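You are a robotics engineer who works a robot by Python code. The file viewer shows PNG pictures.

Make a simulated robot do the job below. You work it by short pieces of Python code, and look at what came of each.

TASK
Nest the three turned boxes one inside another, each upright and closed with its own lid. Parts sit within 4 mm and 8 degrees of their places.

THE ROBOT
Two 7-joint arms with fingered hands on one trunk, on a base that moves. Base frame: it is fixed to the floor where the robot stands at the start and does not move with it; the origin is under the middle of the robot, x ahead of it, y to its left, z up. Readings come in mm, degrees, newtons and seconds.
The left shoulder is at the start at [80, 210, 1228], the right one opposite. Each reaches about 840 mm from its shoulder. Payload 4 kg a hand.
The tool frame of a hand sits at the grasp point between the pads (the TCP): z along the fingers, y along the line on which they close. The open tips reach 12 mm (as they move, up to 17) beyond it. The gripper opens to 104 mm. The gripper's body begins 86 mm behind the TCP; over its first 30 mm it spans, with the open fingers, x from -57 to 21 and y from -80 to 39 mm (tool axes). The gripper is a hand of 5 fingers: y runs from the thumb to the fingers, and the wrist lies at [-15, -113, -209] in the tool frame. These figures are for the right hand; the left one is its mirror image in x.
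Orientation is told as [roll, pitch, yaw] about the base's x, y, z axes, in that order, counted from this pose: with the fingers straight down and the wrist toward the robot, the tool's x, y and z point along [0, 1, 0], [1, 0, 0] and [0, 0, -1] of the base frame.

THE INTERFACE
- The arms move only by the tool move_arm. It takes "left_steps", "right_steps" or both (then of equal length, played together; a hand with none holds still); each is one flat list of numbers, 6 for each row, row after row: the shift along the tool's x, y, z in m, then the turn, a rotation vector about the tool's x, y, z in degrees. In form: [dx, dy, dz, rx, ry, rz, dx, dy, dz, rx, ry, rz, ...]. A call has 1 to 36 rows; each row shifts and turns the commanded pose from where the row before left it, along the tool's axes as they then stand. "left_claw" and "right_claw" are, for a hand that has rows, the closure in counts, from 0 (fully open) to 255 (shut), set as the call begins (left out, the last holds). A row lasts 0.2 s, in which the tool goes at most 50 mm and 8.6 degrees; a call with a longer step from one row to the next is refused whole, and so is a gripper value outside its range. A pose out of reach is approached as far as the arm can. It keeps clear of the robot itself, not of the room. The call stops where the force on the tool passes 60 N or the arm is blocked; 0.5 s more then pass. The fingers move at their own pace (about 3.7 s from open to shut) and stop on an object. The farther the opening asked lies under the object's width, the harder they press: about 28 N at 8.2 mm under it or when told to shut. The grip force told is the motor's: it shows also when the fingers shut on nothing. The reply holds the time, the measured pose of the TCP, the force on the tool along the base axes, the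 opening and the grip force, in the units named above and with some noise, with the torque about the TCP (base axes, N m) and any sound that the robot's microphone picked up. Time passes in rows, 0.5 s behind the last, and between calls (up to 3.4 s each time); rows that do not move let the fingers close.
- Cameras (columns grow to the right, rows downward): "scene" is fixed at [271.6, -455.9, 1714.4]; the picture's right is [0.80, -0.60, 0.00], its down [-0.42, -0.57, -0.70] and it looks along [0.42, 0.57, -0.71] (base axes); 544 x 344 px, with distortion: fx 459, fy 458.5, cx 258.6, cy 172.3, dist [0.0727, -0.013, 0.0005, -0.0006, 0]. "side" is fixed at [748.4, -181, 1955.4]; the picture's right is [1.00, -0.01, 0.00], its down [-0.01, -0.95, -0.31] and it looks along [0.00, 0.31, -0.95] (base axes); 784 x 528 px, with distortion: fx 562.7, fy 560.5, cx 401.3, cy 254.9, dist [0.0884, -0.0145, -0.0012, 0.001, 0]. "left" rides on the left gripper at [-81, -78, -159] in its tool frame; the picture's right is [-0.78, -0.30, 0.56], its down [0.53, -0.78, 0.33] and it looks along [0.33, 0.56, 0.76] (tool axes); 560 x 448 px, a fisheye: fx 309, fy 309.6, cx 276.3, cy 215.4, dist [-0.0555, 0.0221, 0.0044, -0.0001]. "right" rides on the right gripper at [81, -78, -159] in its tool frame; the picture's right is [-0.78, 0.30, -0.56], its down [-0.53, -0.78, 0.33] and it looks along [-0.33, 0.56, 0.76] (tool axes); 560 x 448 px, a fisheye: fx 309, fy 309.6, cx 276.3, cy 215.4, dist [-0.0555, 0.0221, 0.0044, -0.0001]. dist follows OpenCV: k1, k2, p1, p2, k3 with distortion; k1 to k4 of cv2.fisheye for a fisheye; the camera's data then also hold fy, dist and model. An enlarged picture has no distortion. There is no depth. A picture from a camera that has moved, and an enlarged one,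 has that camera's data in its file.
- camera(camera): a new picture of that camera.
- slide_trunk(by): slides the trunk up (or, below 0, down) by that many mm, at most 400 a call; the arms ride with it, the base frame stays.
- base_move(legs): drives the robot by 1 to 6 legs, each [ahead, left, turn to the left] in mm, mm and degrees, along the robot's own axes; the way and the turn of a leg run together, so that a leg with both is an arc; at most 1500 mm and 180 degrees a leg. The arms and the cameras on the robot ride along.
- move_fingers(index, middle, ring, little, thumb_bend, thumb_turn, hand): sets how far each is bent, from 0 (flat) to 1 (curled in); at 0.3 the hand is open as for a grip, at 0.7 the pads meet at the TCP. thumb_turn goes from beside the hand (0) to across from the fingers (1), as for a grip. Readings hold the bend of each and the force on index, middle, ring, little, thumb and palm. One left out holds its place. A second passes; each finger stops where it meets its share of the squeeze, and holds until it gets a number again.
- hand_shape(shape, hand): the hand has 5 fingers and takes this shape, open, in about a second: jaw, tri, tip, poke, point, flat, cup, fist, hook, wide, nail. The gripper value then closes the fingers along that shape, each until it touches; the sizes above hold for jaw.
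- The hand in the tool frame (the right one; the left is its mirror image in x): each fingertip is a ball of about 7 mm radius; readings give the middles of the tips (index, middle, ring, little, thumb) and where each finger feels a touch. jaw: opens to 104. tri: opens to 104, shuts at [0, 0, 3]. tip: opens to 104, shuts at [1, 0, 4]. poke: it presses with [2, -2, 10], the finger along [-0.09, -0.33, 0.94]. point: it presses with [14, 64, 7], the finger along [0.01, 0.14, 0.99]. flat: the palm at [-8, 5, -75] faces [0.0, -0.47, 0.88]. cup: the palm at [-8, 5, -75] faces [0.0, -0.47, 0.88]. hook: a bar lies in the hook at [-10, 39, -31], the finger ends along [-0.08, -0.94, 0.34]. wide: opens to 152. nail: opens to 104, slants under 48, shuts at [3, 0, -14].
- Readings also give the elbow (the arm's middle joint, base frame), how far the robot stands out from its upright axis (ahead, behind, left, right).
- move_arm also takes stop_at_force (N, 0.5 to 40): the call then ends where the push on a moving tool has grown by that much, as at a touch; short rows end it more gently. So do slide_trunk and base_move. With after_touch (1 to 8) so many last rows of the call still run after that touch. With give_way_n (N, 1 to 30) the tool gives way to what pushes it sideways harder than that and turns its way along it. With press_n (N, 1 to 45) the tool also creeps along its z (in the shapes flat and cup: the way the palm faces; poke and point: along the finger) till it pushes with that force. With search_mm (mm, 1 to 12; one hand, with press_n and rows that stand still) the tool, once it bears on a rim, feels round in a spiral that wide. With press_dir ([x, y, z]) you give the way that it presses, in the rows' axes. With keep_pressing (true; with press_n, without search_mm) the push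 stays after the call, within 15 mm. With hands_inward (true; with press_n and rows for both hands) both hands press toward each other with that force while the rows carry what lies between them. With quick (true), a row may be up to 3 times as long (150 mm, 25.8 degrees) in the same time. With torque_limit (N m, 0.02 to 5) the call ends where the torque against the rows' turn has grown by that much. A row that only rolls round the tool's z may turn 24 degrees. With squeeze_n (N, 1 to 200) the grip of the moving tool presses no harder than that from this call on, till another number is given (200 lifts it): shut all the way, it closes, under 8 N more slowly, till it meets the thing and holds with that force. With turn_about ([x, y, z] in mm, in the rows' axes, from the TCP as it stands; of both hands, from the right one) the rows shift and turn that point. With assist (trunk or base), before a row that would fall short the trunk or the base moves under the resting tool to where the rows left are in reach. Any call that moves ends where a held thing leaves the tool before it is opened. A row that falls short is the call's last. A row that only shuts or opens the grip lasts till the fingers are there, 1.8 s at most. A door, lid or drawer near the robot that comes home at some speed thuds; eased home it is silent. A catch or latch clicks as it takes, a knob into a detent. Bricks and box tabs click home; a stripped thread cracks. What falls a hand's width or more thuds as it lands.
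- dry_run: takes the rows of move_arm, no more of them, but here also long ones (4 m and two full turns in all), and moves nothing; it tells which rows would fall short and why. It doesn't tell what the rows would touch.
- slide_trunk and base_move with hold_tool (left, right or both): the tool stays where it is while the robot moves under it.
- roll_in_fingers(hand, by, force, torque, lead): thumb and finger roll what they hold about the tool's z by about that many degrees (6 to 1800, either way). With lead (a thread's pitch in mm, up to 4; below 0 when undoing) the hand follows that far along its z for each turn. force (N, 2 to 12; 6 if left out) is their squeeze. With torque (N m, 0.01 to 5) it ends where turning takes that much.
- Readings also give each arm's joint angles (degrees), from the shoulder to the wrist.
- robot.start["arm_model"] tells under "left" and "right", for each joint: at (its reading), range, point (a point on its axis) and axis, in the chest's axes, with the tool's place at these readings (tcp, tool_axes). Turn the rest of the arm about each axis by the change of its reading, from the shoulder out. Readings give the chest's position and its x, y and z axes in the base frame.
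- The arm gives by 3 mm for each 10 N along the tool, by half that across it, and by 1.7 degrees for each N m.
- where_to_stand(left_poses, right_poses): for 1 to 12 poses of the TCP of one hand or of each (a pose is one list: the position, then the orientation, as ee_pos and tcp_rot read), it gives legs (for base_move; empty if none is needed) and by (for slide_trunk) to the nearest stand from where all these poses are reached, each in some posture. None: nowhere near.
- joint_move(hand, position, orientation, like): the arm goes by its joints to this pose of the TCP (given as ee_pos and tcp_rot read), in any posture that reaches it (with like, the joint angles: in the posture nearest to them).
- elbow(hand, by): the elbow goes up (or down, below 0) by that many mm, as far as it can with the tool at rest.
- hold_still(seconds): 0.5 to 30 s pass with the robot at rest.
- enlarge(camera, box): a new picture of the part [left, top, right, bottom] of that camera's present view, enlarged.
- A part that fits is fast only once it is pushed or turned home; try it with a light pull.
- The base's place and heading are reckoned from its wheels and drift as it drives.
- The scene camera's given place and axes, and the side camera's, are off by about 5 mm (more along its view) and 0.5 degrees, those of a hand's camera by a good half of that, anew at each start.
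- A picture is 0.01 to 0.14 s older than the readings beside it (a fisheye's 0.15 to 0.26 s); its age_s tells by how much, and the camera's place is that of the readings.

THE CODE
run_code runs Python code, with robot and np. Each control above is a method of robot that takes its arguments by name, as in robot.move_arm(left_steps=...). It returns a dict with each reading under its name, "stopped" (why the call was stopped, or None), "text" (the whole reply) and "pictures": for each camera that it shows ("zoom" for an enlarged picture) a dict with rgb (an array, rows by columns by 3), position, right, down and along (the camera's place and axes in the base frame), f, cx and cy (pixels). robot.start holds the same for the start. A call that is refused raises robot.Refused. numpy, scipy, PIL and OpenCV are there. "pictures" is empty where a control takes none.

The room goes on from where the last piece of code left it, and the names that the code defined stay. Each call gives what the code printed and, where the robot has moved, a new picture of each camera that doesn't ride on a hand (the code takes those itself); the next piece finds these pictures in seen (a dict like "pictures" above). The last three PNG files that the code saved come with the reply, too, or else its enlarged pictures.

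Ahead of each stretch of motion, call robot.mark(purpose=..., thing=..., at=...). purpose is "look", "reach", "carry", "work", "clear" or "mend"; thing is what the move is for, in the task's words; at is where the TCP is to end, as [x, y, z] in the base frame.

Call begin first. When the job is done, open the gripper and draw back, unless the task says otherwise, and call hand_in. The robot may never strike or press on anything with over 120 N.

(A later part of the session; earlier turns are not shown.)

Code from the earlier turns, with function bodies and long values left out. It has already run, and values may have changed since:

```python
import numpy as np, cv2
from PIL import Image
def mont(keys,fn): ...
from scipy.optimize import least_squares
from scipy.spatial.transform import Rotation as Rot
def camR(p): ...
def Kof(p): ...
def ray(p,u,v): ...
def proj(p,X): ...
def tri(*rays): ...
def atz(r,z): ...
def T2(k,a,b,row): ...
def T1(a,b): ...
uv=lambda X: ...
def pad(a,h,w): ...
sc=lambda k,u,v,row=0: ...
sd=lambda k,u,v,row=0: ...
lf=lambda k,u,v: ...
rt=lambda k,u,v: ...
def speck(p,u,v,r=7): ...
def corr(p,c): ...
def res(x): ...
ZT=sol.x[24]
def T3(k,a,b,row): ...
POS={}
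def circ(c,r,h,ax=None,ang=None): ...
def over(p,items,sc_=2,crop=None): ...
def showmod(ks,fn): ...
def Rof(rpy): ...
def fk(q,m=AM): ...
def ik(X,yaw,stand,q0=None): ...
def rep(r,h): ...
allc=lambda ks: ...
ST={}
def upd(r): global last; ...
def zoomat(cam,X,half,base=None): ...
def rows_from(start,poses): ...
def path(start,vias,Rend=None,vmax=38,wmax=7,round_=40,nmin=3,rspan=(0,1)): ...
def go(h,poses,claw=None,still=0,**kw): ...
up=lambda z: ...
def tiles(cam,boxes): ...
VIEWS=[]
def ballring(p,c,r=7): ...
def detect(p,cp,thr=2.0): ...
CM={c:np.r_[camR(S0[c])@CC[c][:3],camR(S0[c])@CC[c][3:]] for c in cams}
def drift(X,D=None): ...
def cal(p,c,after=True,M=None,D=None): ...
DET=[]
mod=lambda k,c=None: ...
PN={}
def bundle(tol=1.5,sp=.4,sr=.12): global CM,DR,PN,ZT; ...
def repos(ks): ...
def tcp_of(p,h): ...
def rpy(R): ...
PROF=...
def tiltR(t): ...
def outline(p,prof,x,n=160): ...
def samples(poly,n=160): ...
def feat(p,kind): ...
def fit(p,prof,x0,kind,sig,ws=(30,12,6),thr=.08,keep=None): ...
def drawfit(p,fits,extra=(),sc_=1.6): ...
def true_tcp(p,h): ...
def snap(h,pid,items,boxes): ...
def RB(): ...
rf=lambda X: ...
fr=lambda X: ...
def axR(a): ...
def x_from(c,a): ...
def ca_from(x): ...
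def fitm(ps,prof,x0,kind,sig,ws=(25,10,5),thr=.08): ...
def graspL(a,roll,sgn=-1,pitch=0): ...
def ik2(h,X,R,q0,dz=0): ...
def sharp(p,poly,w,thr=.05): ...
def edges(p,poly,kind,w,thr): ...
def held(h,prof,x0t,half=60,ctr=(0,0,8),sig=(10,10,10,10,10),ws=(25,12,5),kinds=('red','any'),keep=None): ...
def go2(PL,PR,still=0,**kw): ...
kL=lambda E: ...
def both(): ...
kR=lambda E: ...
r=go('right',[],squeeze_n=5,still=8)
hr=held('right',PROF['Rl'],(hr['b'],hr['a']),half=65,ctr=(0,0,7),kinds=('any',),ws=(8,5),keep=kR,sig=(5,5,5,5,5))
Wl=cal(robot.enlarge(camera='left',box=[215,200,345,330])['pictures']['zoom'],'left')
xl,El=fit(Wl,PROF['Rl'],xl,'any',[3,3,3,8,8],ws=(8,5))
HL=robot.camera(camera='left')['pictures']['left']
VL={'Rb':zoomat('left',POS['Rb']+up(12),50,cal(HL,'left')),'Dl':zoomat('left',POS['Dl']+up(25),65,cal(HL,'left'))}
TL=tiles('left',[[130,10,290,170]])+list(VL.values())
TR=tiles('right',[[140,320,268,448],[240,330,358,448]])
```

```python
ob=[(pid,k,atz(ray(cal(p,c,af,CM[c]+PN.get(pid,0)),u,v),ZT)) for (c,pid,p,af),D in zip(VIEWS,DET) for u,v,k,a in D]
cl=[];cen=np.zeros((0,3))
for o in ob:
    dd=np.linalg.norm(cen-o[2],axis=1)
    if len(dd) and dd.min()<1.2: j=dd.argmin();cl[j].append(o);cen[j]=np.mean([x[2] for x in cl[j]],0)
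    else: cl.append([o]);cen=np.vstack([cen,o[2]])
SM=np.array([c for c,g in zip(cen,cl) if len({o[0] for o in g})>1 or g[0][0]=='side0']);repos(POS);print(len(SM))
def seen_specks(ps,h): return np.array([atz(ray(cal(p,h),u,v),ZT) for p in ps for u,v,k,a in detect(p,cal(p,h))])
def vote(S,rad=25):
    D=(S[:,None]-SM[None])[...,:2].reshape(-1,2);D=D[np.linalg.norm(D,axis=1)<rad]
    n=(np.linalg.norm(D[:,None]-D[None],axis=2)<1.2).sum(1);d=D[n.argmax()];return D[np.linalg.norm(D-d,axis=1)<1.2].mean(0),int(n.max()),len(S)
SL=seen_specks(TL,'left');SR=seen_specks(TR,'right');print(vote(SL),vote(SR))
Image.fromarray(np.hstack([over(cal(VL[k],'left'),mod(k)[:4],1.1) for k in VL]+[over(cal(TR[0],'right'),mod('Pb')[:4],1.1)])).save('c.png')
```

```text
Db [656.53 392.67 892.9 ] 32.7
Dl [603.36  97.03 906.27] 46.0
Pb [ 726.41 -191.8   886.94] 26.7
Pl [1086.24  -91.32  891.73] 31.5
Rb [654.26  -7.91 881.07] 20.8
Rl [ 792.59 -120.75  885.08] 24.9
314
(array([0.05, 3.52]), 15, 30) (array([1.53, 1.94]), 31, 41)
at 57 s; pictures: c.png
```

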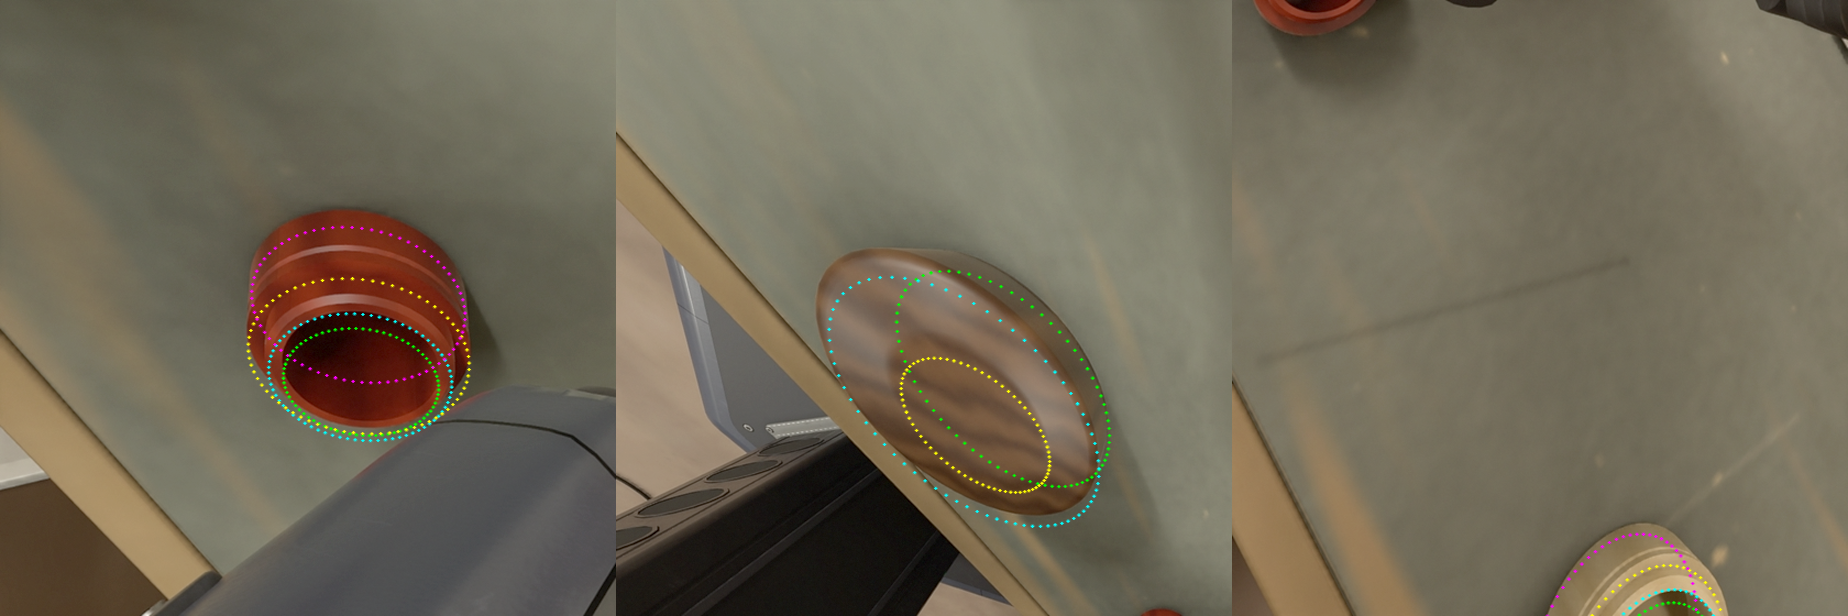

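```python
SH=np.array([1.3,2.2,0]);SM=SM+SH
for k in POS:POS[k]=POS[k]+SH
def level(yaw,a):
    """tool orientation at this yaw that makes the held part's axis a (tool frame) vertical"""
    R=Rof([0,0,yaw]);w=R@np.array(a,float);w/=np.linalg.norm(w);return Rot.from_rotvec(np.cross(w,[0,0,1])).as_matrix()@R
Rt=level(60,[-.005,.024,-1]);tgt=POS['Rb']+up(21+7)-Rt@hr['b']
pl,Rl_=ST['left'];zl=Rl_[:,2]
PL=path(ST['left'],[pl-zl*70-up(2),pl-zl*205+up(20)],None,vmax=32)
PR=[ST['right']]*5+path(ST['right'],[tgt+up(35),tgt],Rt,vmax=20,round_=25);PL=PL+[PL[-1]]*(len(PR)-len(PL))
t_=robot.dry_run(left_steps=rows_from(ST['left'],PL),right_steps=rows_from(ST['right'],PR))['text'];print(len(PL),t_)
if t_.startswith('every row'):
    robot.mark(purpose='carry',thing='lid of the small box',at=[float(v) for v in tgt-up(13)])
    r=go2(PL,PR,still=3,left_claw=70)
    hr=held('right',PROF['Rl'],(hr['b'],hr['a']),half=65,ctr=(0,0,7),kinds=('any',),ws=(8,5),keep=kR,sig=(5,5,5,5,5))
    HL=robot.camera(camera='left')['pictures']['left']
    Image.fromarray(np.hstack([HL['rgb'],hr['H']['rgb']])).save('h.png')
    Image.fromarray(drawfit(hr['p'],[(PROF['Rl'],hr['x'],hr['E'])],mod('Rb')[:4])).save('a.png')
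```

```text
14 every row is in reach
left fingertips at the last pose, as now bent (base frame): [[574.0, 116.0, 984.0], [564.0, 101.0, 984.0], [506.0, 119.0, 1018.0], [494.0, 114.0, 1019.0], [568.0, 109.0, 1039.0]]
right fingertips at the last pose, as now bent (base frame): [[657.0, 15.0, 904.0], [671.0, 7.0, 905.0], [672.0, -24.0, 972.0], [682.0, -31.0, 977.0], [643.0, -26.0, 904.0]]
t 60.3 stopped None
  left_ee_pos: [564.0, 112.2, 1011.5]
  left_tcp_rot: [37.8, 89.7, -174.8]
  left_contact_force: [0.4, 0.3, 0.1]
  left_mean force: [-0.07, 0.02, 0.07]
  left_wrist_torque: [0.01, 0.01, 0.0]
  left_opening: 73.5
  left_grip_force: 0.2
  left_shape: tri
  left_bend: [0.41, 0.41, 0.95, 0.96, 0.43, 0.99]
  left_finger forces: [0.1, 0.1, 0.0, 0.0, 0.0, 0.1]
  left_fingertips: [[-8.4, 44.0, 3.8], [9.4, 44.5, 3.8], [25.0, -6.9, -55.5], [36.1, -7.1, -61.9], [0.3, -45.1, 2.8]]
  left_joint angles: [12.4, -14.9, 39.4, 127.0, 69.1, -115.2, 103.3]
  left_elbow: [290.3, -39.7, 981.4]
  left joints allow a turn about the tool's z of: [20.0, 0.0]
t 60.3 stopped None
  right_ee_pos: [653.8, -6.4, 907.3]
  right_tcp_rot: [-0.5, -1.2, 59.9]
  right_contact_force: [0.3, 0.3, -0.3]
  right_mean force: [0.24, -0.06, 0.35]
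  right_wrist_torque: [-0.01, -0.02, -0.04]
  right_opening: 28.7
  right_grip_force: 4.8
  right_shape: tri
  right_bend: [0.6, 0.6, 1.0, 1.0, 0.59, 1.0]
  right_finger forces: [2.6, 2.2, 0.0, 0.0, 4.3, 0.1]
  right_fingertips: [[7.6, 21.1, 3.9], [-8.0, 19.3, 4.2], [-24.5, -5.1, -62.4], [-37.1, -6.3, -68.2], [-0.3, -21.7, 2.8]]
  right_touch: [[7.9, 16.0, 4.6], [-6.1, 15.5, 2.4], -, -, [0.8, -16.8, 2.9]]
  right_joint angles: [17.5, 3.8, -68.0, 114.1, -7.1, -78.8, 15.1]
  right_elbow: [545.9, -370.4, 966.7]
  right joints allow a turn about the tool's z of: [60.0, -230.0]
fit [655.96  -3.34 885.5    4.57  -0.71] n 126 median px 0.6
bottom in tool [-0.87  3.43 21.7 ] axis [-0.04, -0.052, -0.998]
at 60 s; pictures: scene, side, h.png, a.png
```

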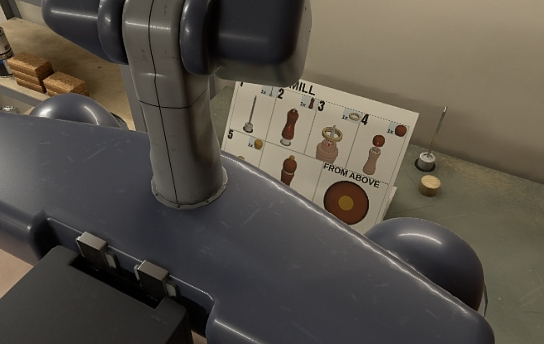

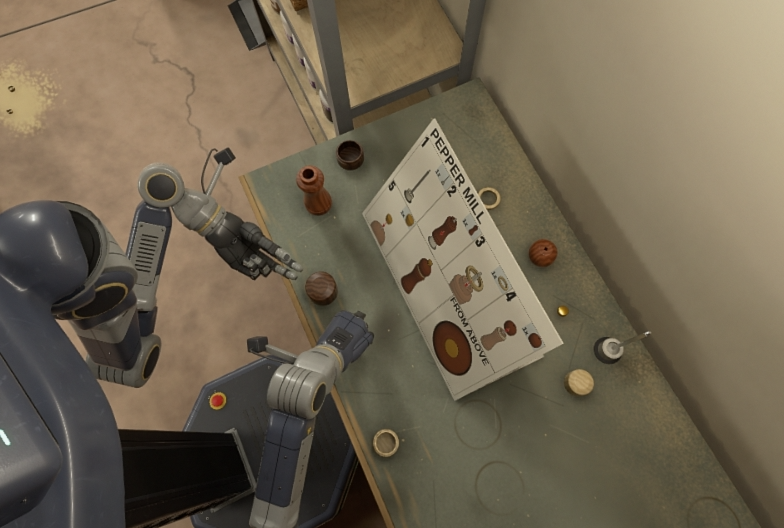

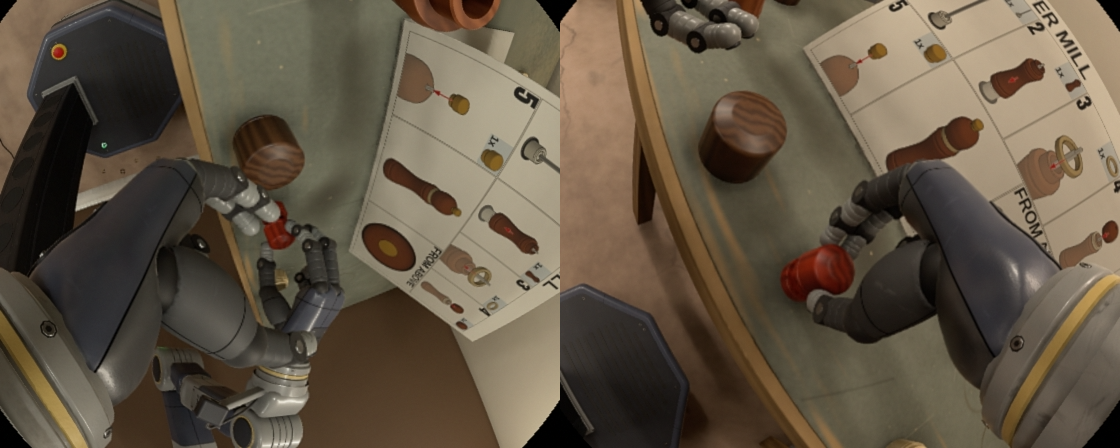

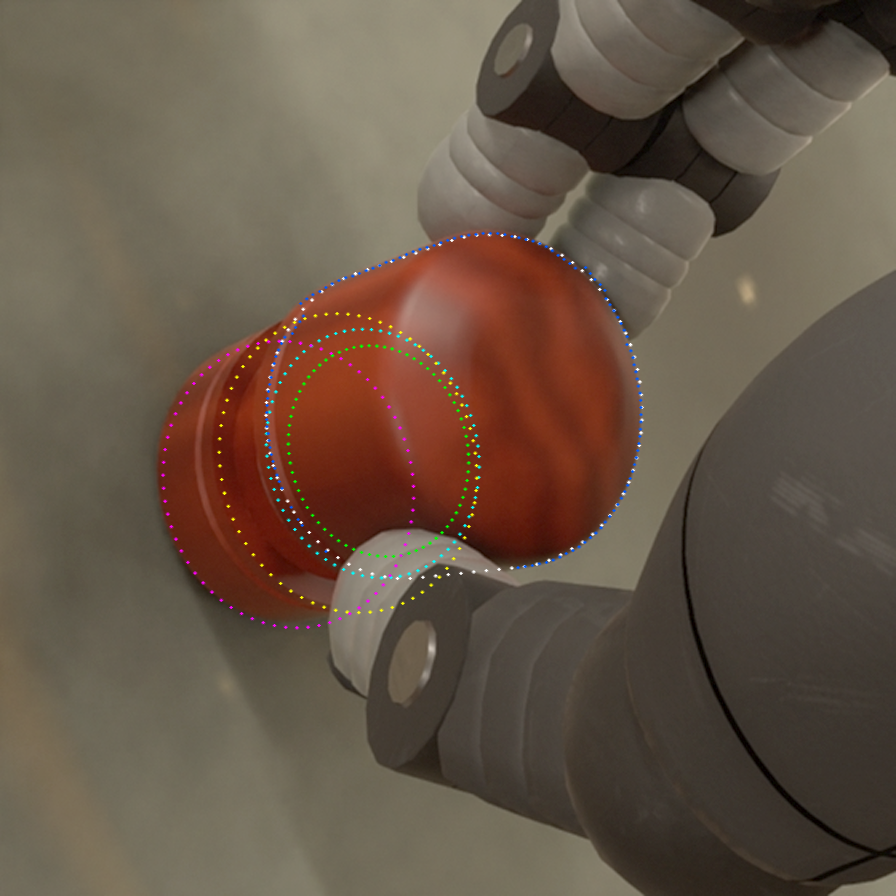

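```python
RBOX=[[60,60,200,200],[200,30,340,170],[60,190,200,330],[150,150,260,260],[160,310,290,440],[280,320,400,440]]
LBOX=[[560-b[2],b[1],560-b[0],b[3]] for b in RBOX]
def register(h,boxes=None):
    """camera correction (on top of the mount's) that puts this view onto the speck map"""
    ps=tiles(h,boxes or (RBOX if h=='right' else LBOX));ob=[(p,u,v) for p in ps for u,v,k,a in detect(p,cal(p,h))]
    n=np.array([[(u-p['cx'])/p['f'],(v-p['cy'])/p['f'],1] for p,u,v in ob])
    def back(m):
        q=cal(ps[0],h,M=CM[h]+m);d=n@np.array([q['right'],q['down'],q['along']]);return q['position']+d*((ZT-q['position'][2])/d[:,2:])
    m=np.zeros(6);S=back(m);S=S-np.r_[vote(S,10)[0],0]
    for tol in(2.0,1.2,.8):
        D=np.linalg.norm(S[:,None]-SM[None],axis=2);j=D.argmin(1);ok=D.min(1)<tol
        so=least_squares(lambda m:np.r_[(back(m)-SM[j])[ok,:2].ravel()/.25,m/[2.5,2.5,2.5,.2,.2,.2]],m,loss='soft_l1');m=so.x;S=back(m)
    print(h,'specks',int(ok.sum()),'of',len(S),'rms',round(float(np.sqrt(((S-SM[j])[ok,:2]**2).mean())),2),'corr',m);return CM[h]+m
M=register('right');p=cal(hr['raw'],'right',M=M);X,R=true_tcp(p,'right')
HB,HA=np.array([.46,.48,19.27]),np.array([-.016,.023,-1])
def xof(X,R,b,a): return np.r_[X+R@b,np.degrees(axR(R@a+[1e-6,0,0]).as_rotvec())[:2]]
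x=xof(X,R,HB,HA);x,E=fit(p,PROF['Rl'],x,'any',[1,1,.5,2,2],ws=(4,3),keep=kR)
print('tcp seen',X,'reading',ST['right'][0]);print('lid bottom - box',x[:3]-POS['Rb'],'tilt',x[3:])
ML=register('left',[[190,10,330,150],[270,60,390,180],[290,150,380,240]]);pl_=cal(zoomat('left',POS['Rb']+up(28),40,cal(HL,'left')),'left',M=ML)
Image.fromarray(np.hstack([drawfit(p,[(PROF['Rl'],x,E)],mod('Rb')[2:4]),drawfit(pl_,[(PROF['Rl'],x,[])],mod('Rb')[1:4])])).save('a.png')
```

```text
right specks 24 of 45 rms 0.13 corr [ 0.98  0.51 -0.01  0.02 -0.06 -0.1 ]
fit [652.99  -5.5  889.48   1.79   0.83] n 130 median px 0.69
tcp seen [653.76  -6.71 907.45] reading [653.8  -6.4 907.3]
lid bottom - box [-2.57  0.21 29.25] tilt [1.79 0.83]
left specks 30 of 41 rms 0.16 corr [-0.2   1.55  1.78  0.01  0.04 -0.  ]
at 60 s; pictures: a.png
```

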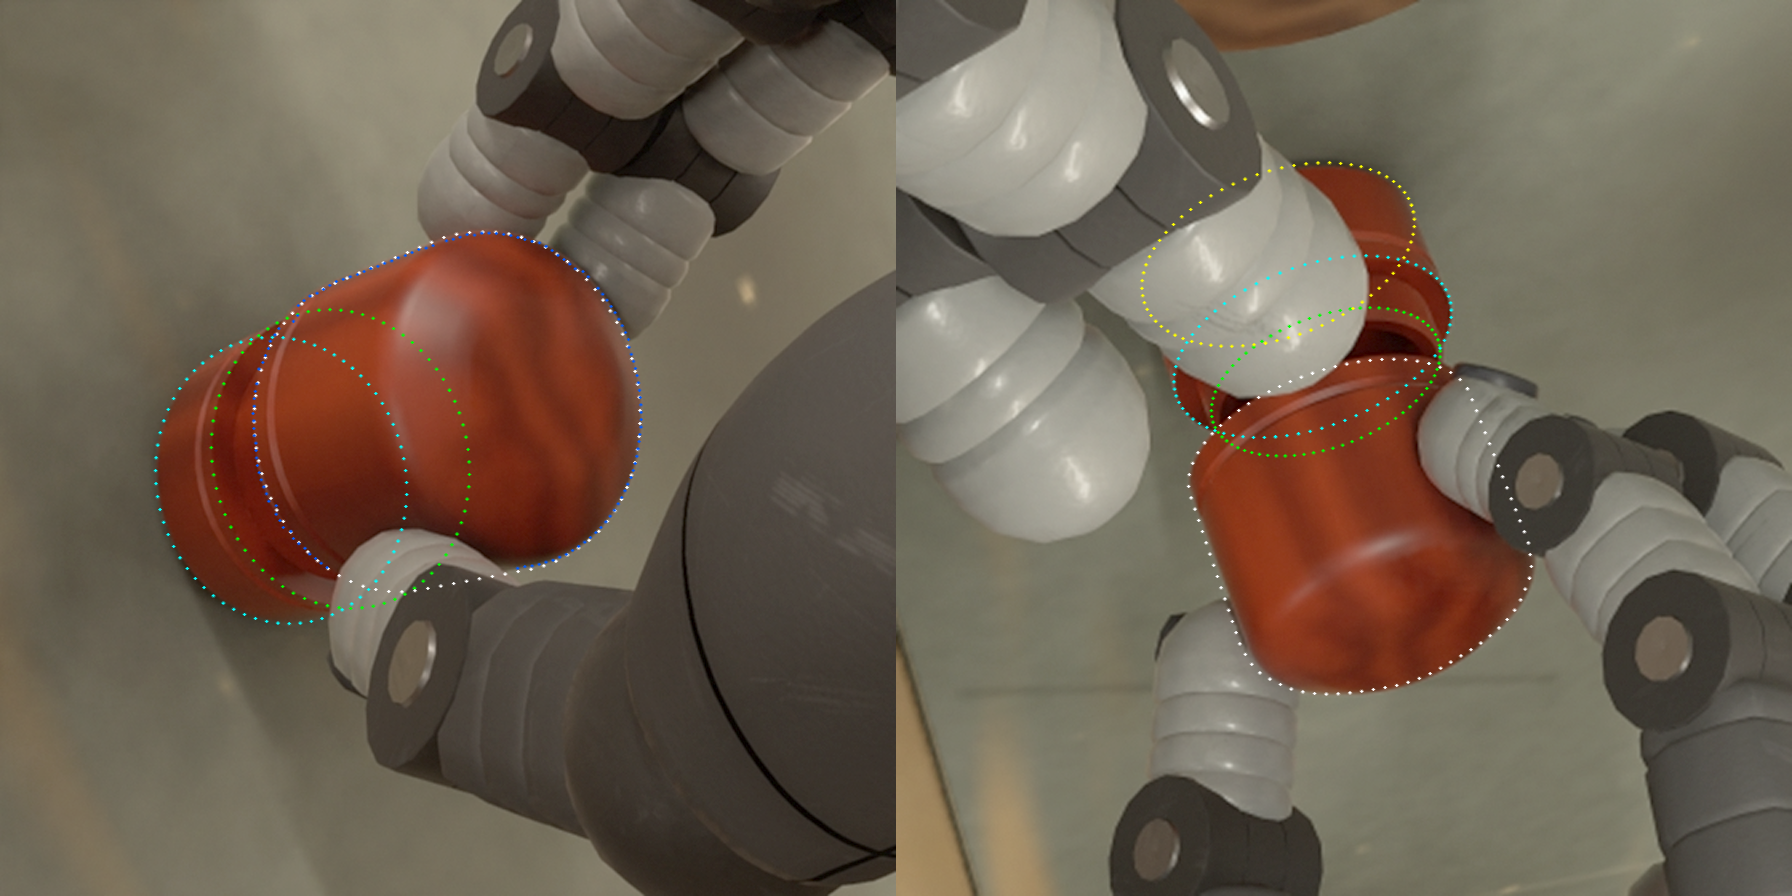

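```python
def fitm(ps,prof,x0,sig,ws=(5,4),keeps=None,kind='any'):
    x=np.array(x0,float);sig=np.array(sig,float)
    for w in ws:
        Es=[edges(p,outline(p,prof,x)[0],kind,w,.08) for p in ps]
        if keeps: Es=[E if k is None else E[k(E)] for E,k in zip(Es,keeps)]
        def f(y):
            o=[]
            for p,E in zip(ps,Es): eq=outline(p,prof,y)[1];o.append((E@eq[:,:2].T+eq[:,2]).max(1)/1.0)
            return np.r_[np.concatenate(o),(y-x0)/sig]
        so=least_squares(lambda d:f(x+d),np.zeros(5),loss='cauchy');x=x+so.x
    print('fit',x,[len(E) for E in Es],round(float(np.median(np.abs(so.fun[:-5]))),2));return x,Es
x,Es=fitm([p,pl_],PROF['Rl'],x,[3,3,3,4,4],keeps=[kR,None])
off=x[:3]-POS['Rb'];HB,HA=R.T@(x[:3]-X),R.T@tiltR(x[3:])[:,2];print('off',off,'in tool',HB,HA)
p0,Rn=ST['right'];Rt=tiltR(-x[3:]*.7)@Rn
tgt=p0+Rn@HB-off+up(23.5)-Rt@HB
r=go('right',path(ST['right'],[tgt+up(2.5),tgt],Rt,vmax=4,round_=2),still=3)
def look_red(base):
    M=register('right');H=robot.camera(camera='right')['pictures']['right'];X0,R0_=tcp_of(H,'right')
    p=cal(zoomat('right',X0+R0_@[0,0,7],65,cal(H,'right')),'right',M=M);X,R=true_tcp(p,'right')
    ML=register('left',[[190,10,330,150],[270,60,390,180],[290,150,380,240]]);pl_=cal(zoomat('left',base+up(25),40,cal(HL,'left')),'left',M=ML)
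    x,Es=fitm([p,pl_],PROF['Rl'],xof(X,R,HB,HA),[3,3,3,4,4],keeps=[kR,None])
    print('tcp seen',X,'off',x[:3]-base,'tilt',x[3:],'in tool',R.T@(x[:3]-X))
    Image.fromarray(np.hstack([drawfit(p,[(PROF['Rl'],x,Es[0])],mod('Rb')[2:4]),drawfit(pl_,[(PROF['Rl'],x,Es[1])],mod('Rb')[1:4])])).save('a.png');return x
x=look_red(POS['Rb'])
```

```text
fit [653.39  -5.6  889.3    0.65   0.56] [125, 132] 0.96
off [-2.17  0.11 29.08] in tool [ 1.08  0.37 18.15] [-0.02  0.02 -1.  ]
t 61.6 stopped None
  right_ee_pos: [657.3, -5.6, 902.6]
  right_tcp_rot: [-1.0, -1.0, 59.8]
  right_contact_force: [0.6, -0.8, -0.2]
  right_mean force: [-0.1, -0.23, -0.21]
  right_wrist_torque: [0.02, -0.04, 0.0]
  right_opening: 28.1
  right_grip_force: 4.7
  right_shape: tri
  right_bend: [0.6, 0.6, 1.0, 1.0, 0.59, 1.0]
  right_finger forces: [2.7, 2.3, 0.0, 0.1, 4.5, 0.0]
  right_fingertips: [[7.6, 21.1, 3.9], [-8.0, 19.3, 4.2], [-24.3, -5.1, -64.3], [-36.5, -6.4, -69.3], [1.6, -22.1, 3.0]]
  right_touch: [[6.7, 16.0, 4.2], [-5.8, 14.8, 2.6], -, -, [0.5, -15.8, 3.2]]
  right_joint angles: [17.7, 3.4, -67.8, 113.3, -7.5, -78.0, 14.6]
  right_elbow: [542.2, -368.5, 967.7]
  right joints allow a turn about the tool's z of: [60.0, -230.0]
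right specks 26 of 42 rms 0.23 corr [-0.    1.82 -0.62  0.02 -0.03 -0.19]
left specks 38 of 53 rms 0.19 corr [-0.4   1.51  2.08  0.03  0.07  0.05]
fit [656.3   -5.74 883.74   0.41  -0.9 ] [121, 114] 0.72
tcp seen [656.38  -6.79 902.26] off [ 0.74 -0.03 23.52] tilt [ 0.41 -0.9 ] in tool [ 0.95  0.52 18.52]
at 62 s; pictures: scene, side, a.png
```

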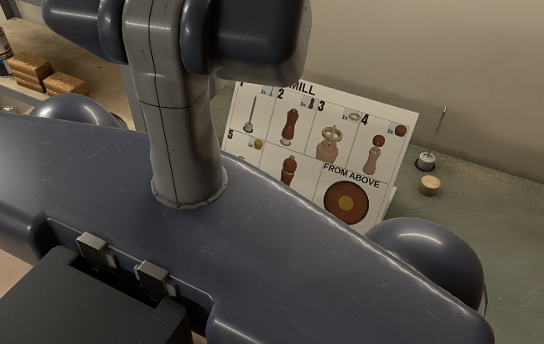

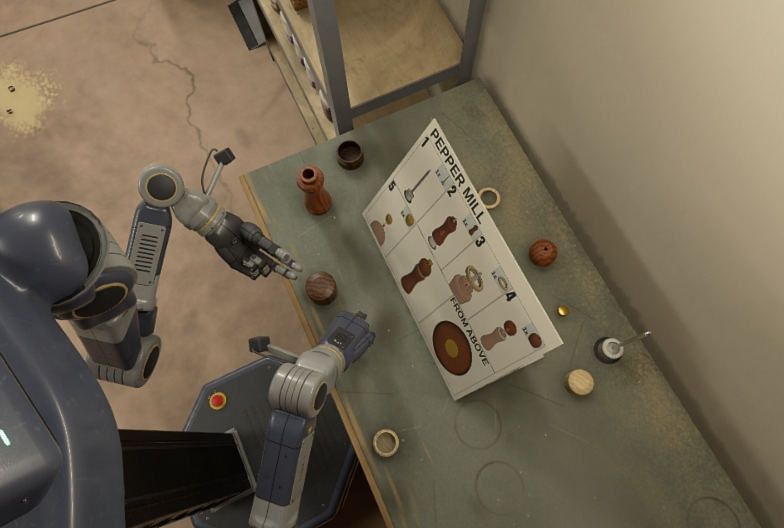

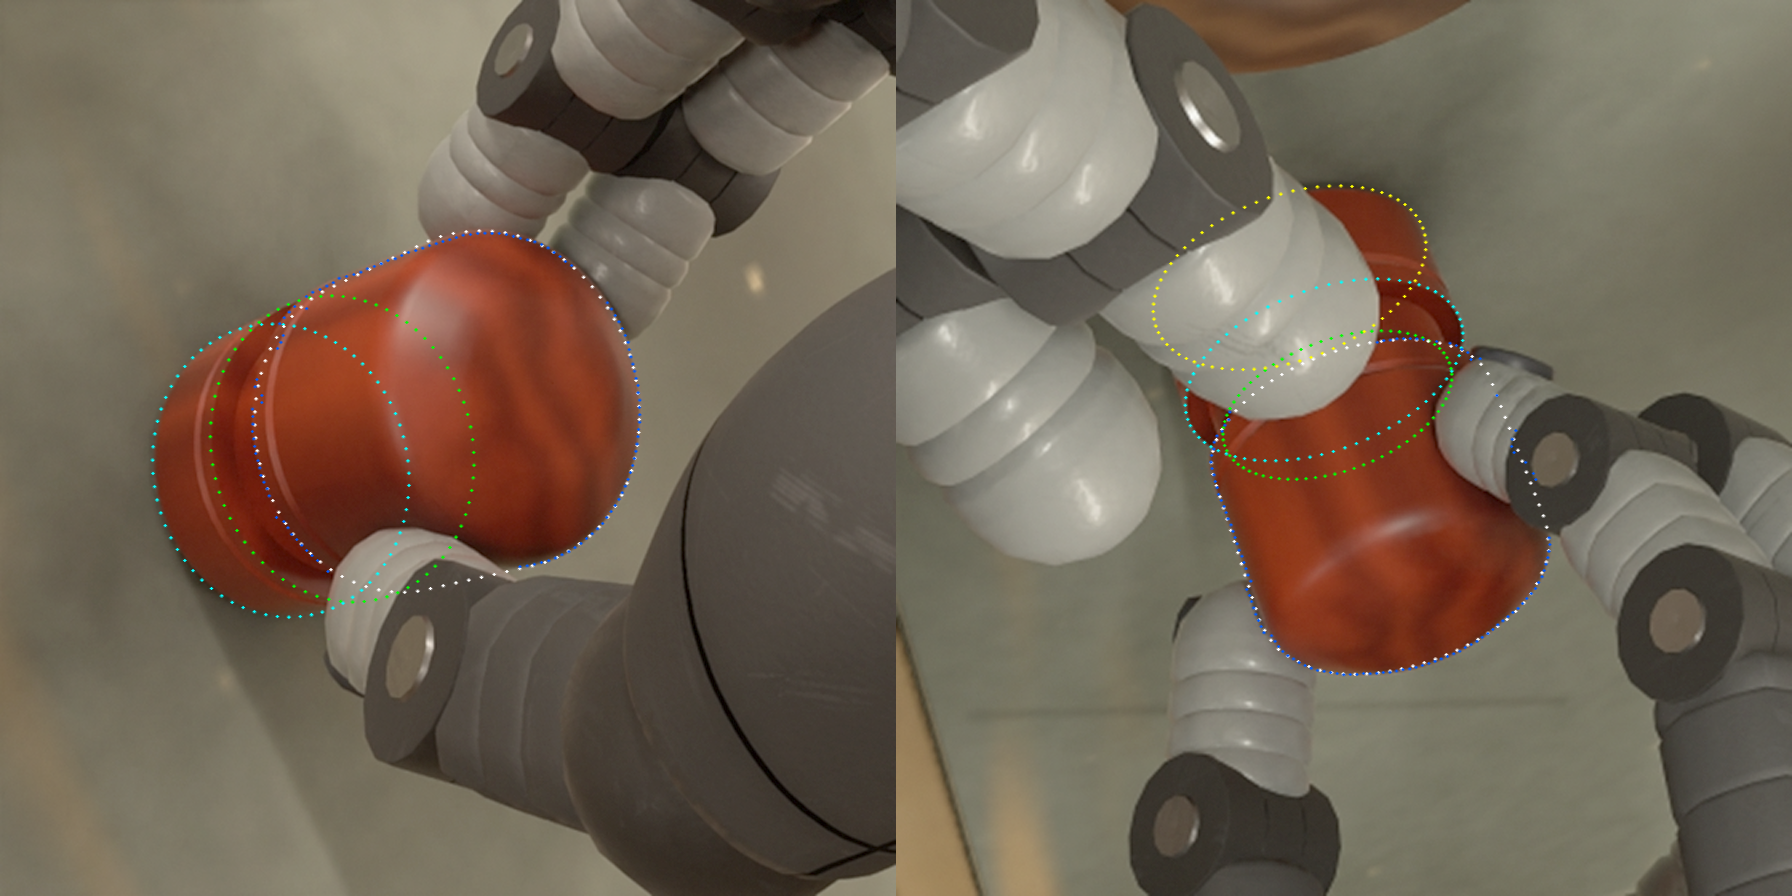

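```python
p0,Rn=ST['right']
robot.mark(purpose='work',thing='lid of the small box',at=[float(v) for v in p0+[-.5,0,-9]])
r=go('right',[(p0+[-.5,0,-1.0*i],Rn) for i in range(1,11)],stop_at_force=3,still=2)
x=look_red(POS['Rb'])
```

```text
t 64.3 stopped stopped in row 11 (right hand): the force on the tool changed by as much as was asked; the commanded pose now lies on the row's line, as far along as the tool got
  right_ee_pos: [655.7, -6.1, 894.5]
  right_tcp_rot: [-1.0, -1.0, 59.8]
  right_contact_force: [-0.1, -0.2, 0.8]
  right_wrist_torque: [0.0, -0.01, 0.01]
  right_opening: 29.5
  right_grip_force: 5.3
  right_shape: tri
  right_bend: [0.6, 0.6, 1.0, 1.0, 0.58, 1.0]
  right_finger forces: [2.6, 2.7, 0.0, 0.1, 4.8, 0.1]
  right_fingertips: [[7.6, 21.1, 3.9], [-8.0, 19.3, 4.2], [-24.3, -5.1, -64.3], [-36.5, -6.4, -69.3], [-0.9, -21.5, 2.4]]
  right_touch: [[7.5, 14.3, 3.7], [-6.2, 15.6, 2.7], -, -, [-0.2, -16.9, 1.3]]
  right_joint angles: [18.4, 1.1, -67.4, 112.5, -8.6, -76.0, 12.9]
  right_elbow: [533.1, -372.0, 967.0]
  right joints allow a turn about the tool's z of: [60.0, -230.0]
  stopped in row 11 (right hand): the force on the tool changed by as much as was asked; the commanded pose now lies on the row's line, as far along as the tool got
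right specks 22 of 45 rms 0.18 corr [-0.3  -0.    0.66 -0.04  0.02 -0.06]
left specks 33 of 46 rms 0.18 corr [-0.39  1.24  1.92  0.    0.06  0.05]
fit [656.04  -6.72 876.87  -1.45  -1.26] [131, 103] 0.98
tcp seen [655.49  -7.15 894.53] off [ 0.48 -1.01 16.65] tilt [-1.45 -1.26] in tool [ 0.09  0.31 17.67]
at 64 s; pictures: scene, side, a.png
```

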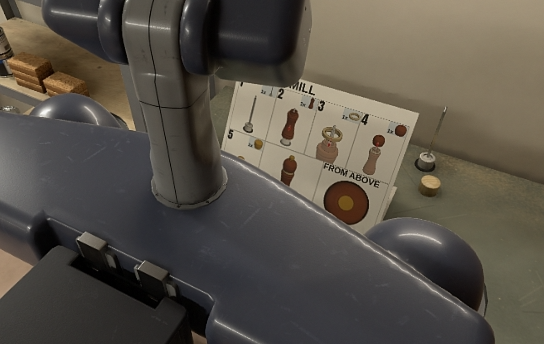

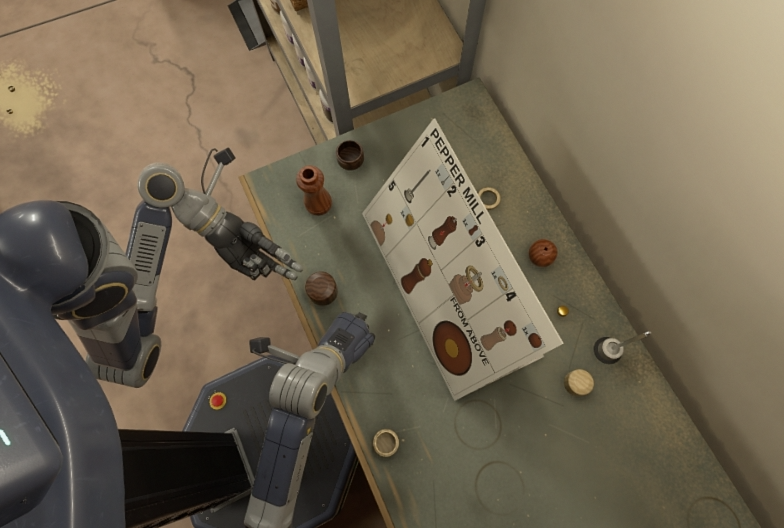

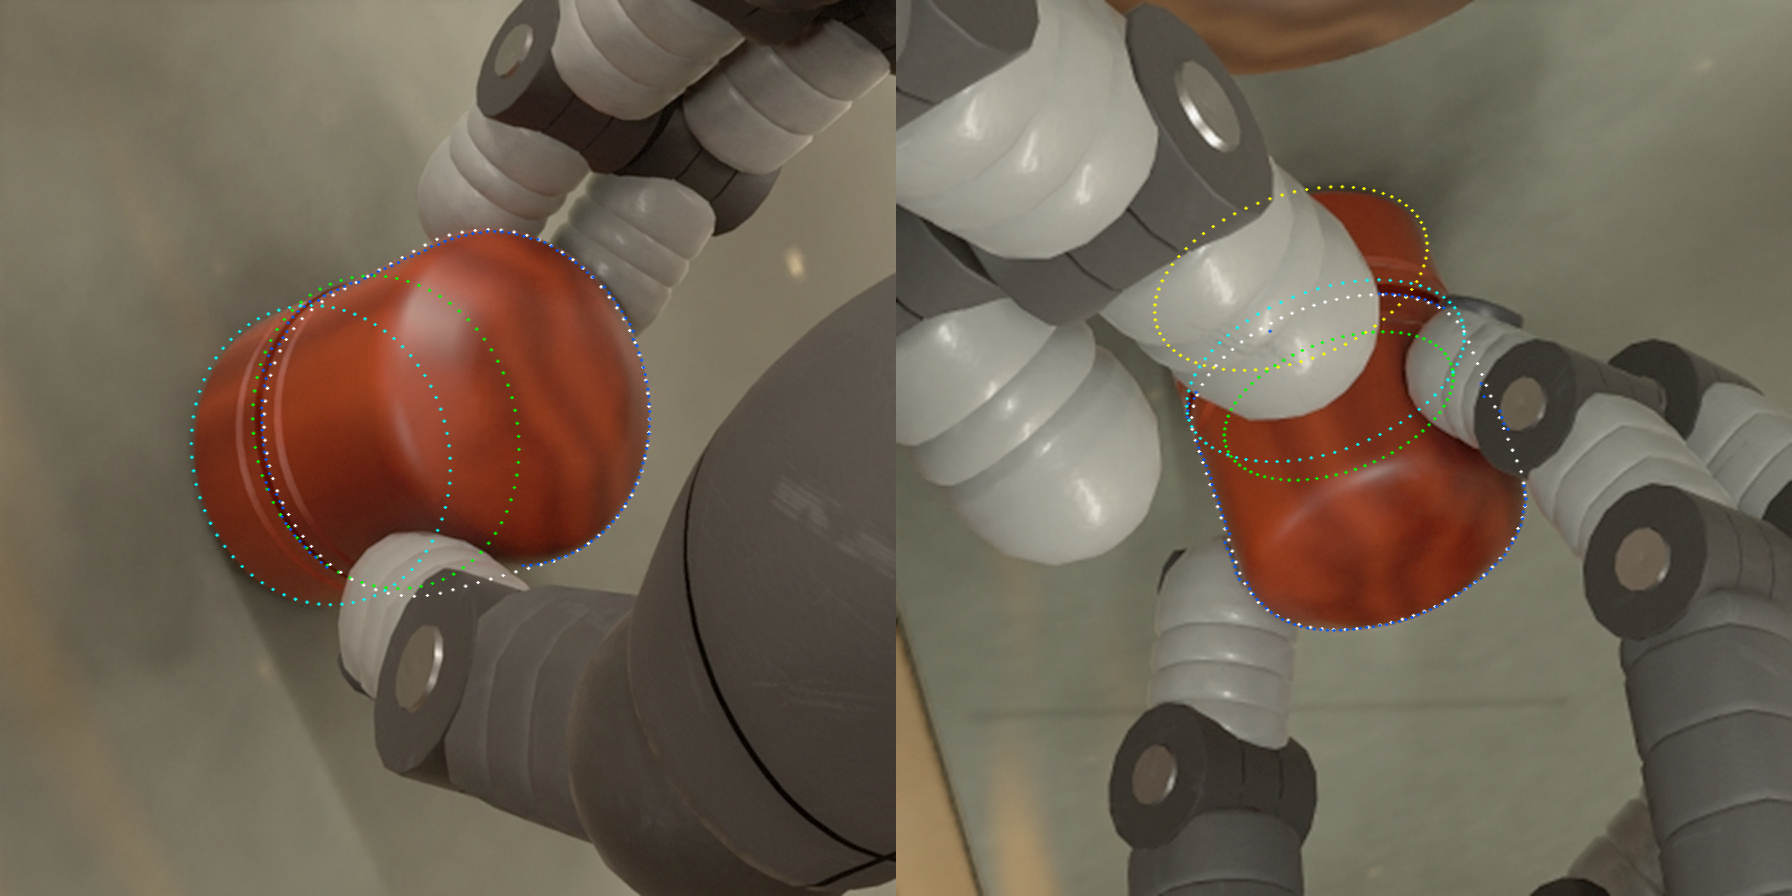

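```python
p0,Rn=ST['right'];HB=np.array([.09,.31,17.67])
r=go('right',[(p0+up(-.7*i),Rn) for i in range(1,11)],claw=198,squeeze_n=9,stop_at_force=12,still=1)
x=look_red(POS['Rb'])
```

```text
t 66.6 stopped None
  right_ee_pos: [655.6, -5.1, 890.0]
  right_tcp_rot: [-1.1, -1.4, 59.8]
  right_contact_force: [0.3, -0.5, 7.7]
  right_wrist_torque: [-0.04, -0.02, -0.04]
  right_opening: 27.1
  right_grip_force: 9.5
  right_shape: tri
  right_bend: [0.6, 0.61, 1.0, 1.0, 0.59, 1.0]
  right_finger forces: [5.3, 4.6, 0.0, 0.0, 9.2, 0.0]
  right_fingertips: [[7.6, 20.3, 4.1], [-8.7, 19.2, 2.7], [-25.4, -4.3, -65.3], [-36.8, -4.2, -69.7], [1.5, -21.2, 3.7]]
  right_touch: [[6.7, 15.8, 4.2], [-6.2, 14.9, 3.4], -, -, [1.0, -16.4, 2.8]]
  right_joint angles: [18.9, -0.3, -66.8, 111.9, -9.2, -74.4, 11.6]
  right_elbow: [524.1, -372.6, 967.2]
  right joints allow a turn about the tool's z of: [60.0, -230.0]
right specks 27 of 42 rms 0.24 corr [-0.03  0.99 -0.28  0.05 -0.02 -0.04]
left specks 31 of 38 rms 0.17 corr [-0.55  1.43  1.89 -0.    0.   -0.02]
fit [655.88  -5.74 875.46   0.87  -0.89] [94, 70] 0.88
tcp seen [655.89  -7.02 891.23] off [ 0.32 -0.03 15.24] tilt [ 0.87 -0.89] in tool [ 0.96  0.71 15.77]
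at 67 s; pictures: scene, side, a.png
```

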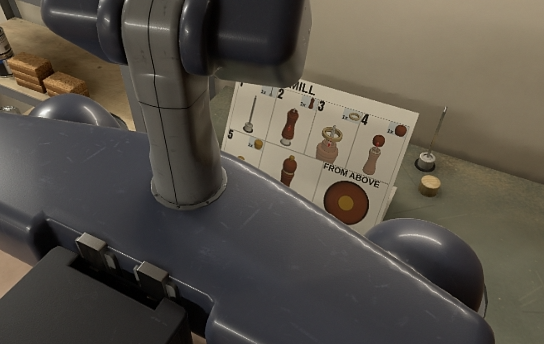

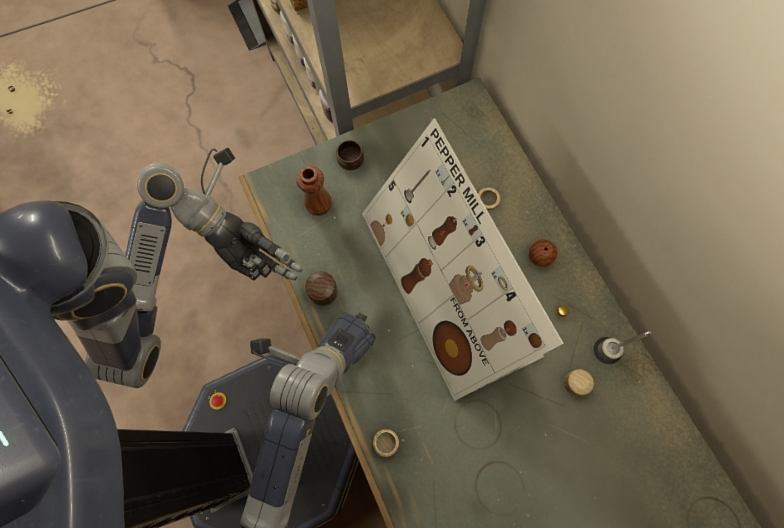

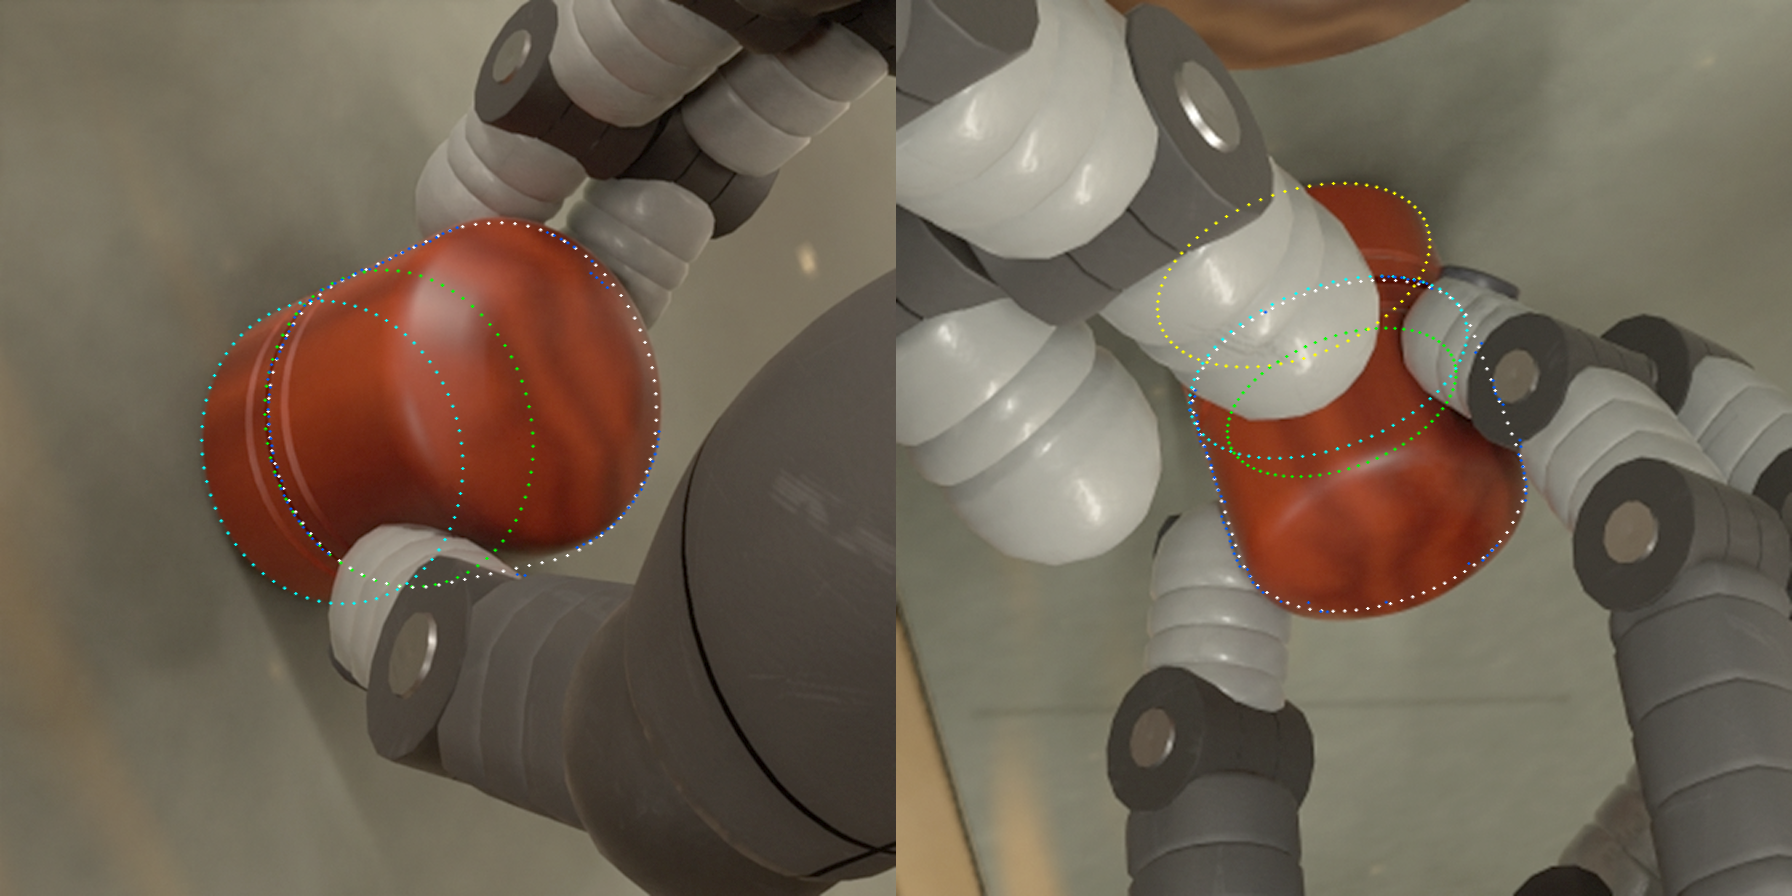

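```python
H=robot.camera(camera='right')['pictures']['right'];d=H['position']-POS['Rb'];d[2]=0;d/=np.linalg.norm(d)
a_=zoomat('right',POS['Rb']+d*16.6+up(15),30,cal(H,'right'));b_=zoomat('left',POS['Rb']+up(20),24,cal(HL,'left'))
Image.fromarray(np.hstack([over(a_,[],1.5),over(b_,[],1.5)])).save('a.png')
```

```text
at 67 s; pictures: a.png
```

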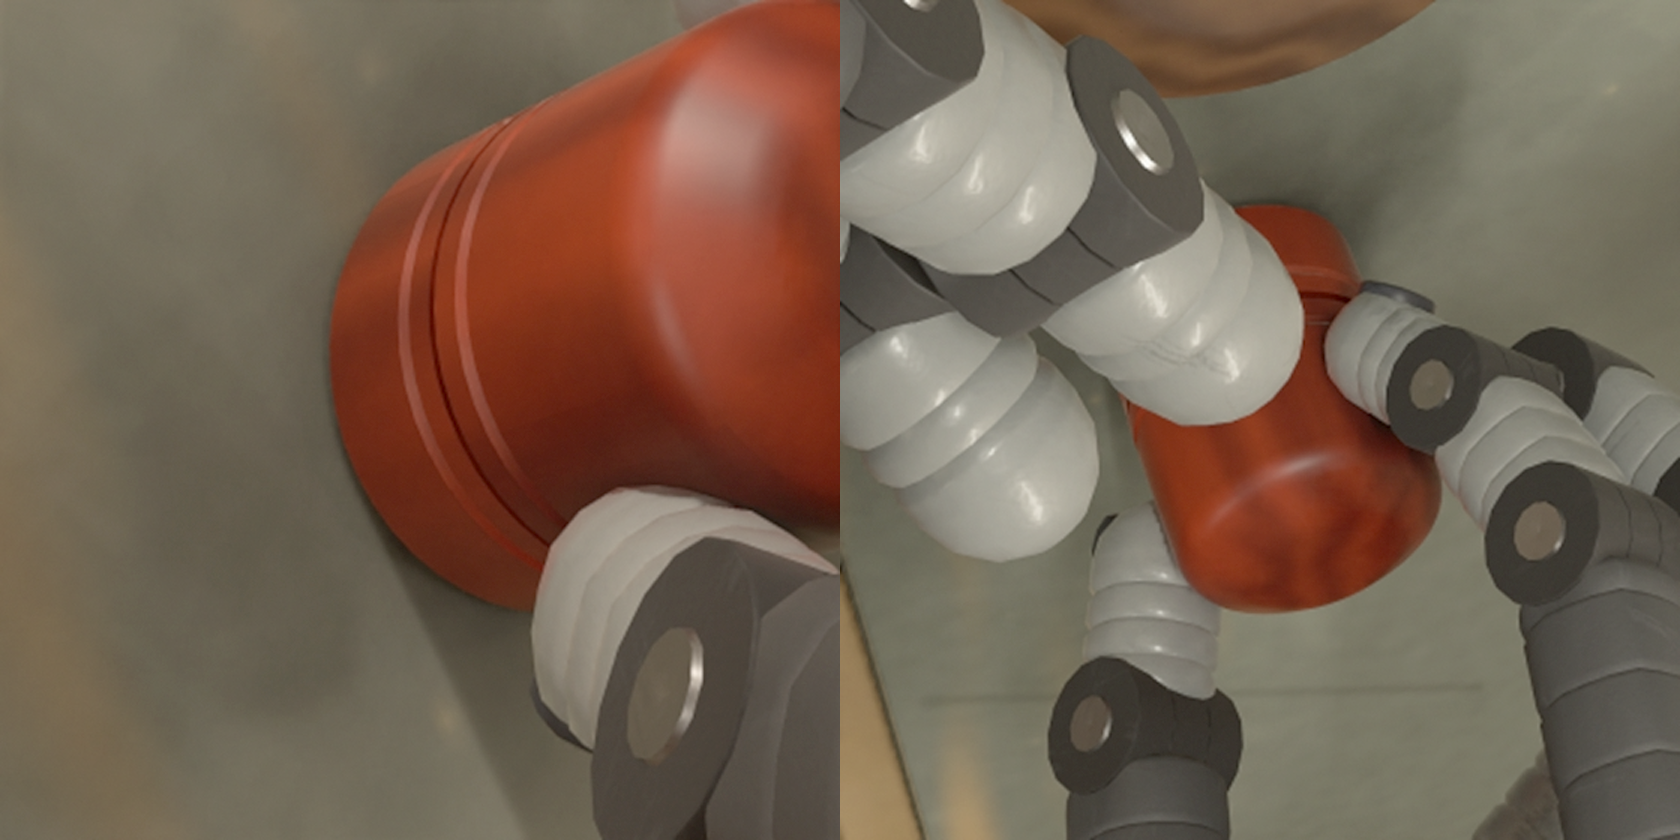

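```python
p0,Rn=ST['right'];RV=Rof([0,0,60]);top=np.r_[POS['Rb'][:2]+[0,-.5],ZT+60]
robot.mark(purpose='work',thing='lid of the small box',at=[float(v) for v in top-up(8)])
r=go('right',[(p0+up(2.5),Rn),(p0+up(3),Rn),(p0+up(3.5),Rn)]+path((p0+up(3.5),Rn),[top+up(2.3)],RV,vmax=11),claw=160)
p0,Rn=ST['right'];assert p0[2]>ZT+56
r=go('right',[],claw=255,squeeze_n=12,still=1)
H=robot.camera(camera='right')['pictures']['right']
a_=zoomat('right',POS['Rb']+up(30),65,cal(H,'right'));b_=zoomat('left',POS['Rb']+up(30),40,cal(HL,'left'))
Image.fromarray(np.hstack([over(cal(a_,'right',M=register('right')),mod('Rb')[3:4],1.5),over(b_,[],1.5)])).save('a.png')
```

```text
t 68.5 stopped None
  right_ee_pos: [655.7, -6.5, 920.5]
  right_tcp_rot: [0.2, 0.4, 60.3]
  right_contact_force: [0.3, -0.1, 0.4]
  right_wrist_torque: [0.02, 0.04, 0.0]
  right_opening: 37.4
  right_grip_force: 0.1
  right_shape: tri
  right_bend: [0.55, 0.55, 0.95, 0.97, 0.55, 1.0]
  right_finger forces: [0.0, 0.0, 0.1, 0.0, 0.0, 0.0]
  right_fingertips: [[9.3, 26.2, 3.9], [-7.9, 25.1, 4.4], [-24.8, -7.1, -55.8], [-36.2, -6.8, -63.0], [0.8, -26.5, 3.5]]
  right_joint angles: [14.9, 9.3, -66.6, 115.1, -2.3, -83.6, 18.0]
  right_elbow: [574.2, -363.7, 970.8]
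  right joints allow a turn about the tool's z of: [50.0, -220.0]
  heard: snap
t 70.2 stopped None
  right_ee_pos: [655.6, -6.5, 920.3]
  right_tcp_rot: [0.1, 0.4, 60.3]
  right_contact_force: [0.0, -0.4, -0.1]
  right_mean force: [0.12, 0.19, -0.26]
  right_wrist_torque: [-0.02, -0.03, 0.02]
  right_opening: 0.0
  right_grip_force: 7.5
  right_shape: tri
  right_bend: [0.7, 0.71, 0.95, 0.96, 0.7, 1.0]
  right_finger forces: [0.0, 0.0, 0.0, 0.0, 0.0, 0.0]
  right_fingertips: [[8.8, 3.8, 3.9], [-9.3, 2.9, 3.8], [-24.8, -7.1, -55.8], [-37.1, -7.5, -62.3], [0.1, -6.8, 3.6]]
  right_joint angles: [15.0, 9.2, -66.6, 115.1, -2.3, -83.5, 18.0]
  right_elbow: [574.2, -363.7, 970.8]
  right joints allow a turn about the tool's z of: [50.0, -220.0]
right specks 30 of 55 rms 0.17 corr [-0.04  1.89 -0.72  0.01  0.08 -0.05]
at 70 s; pictures: scene, side, a.png
```

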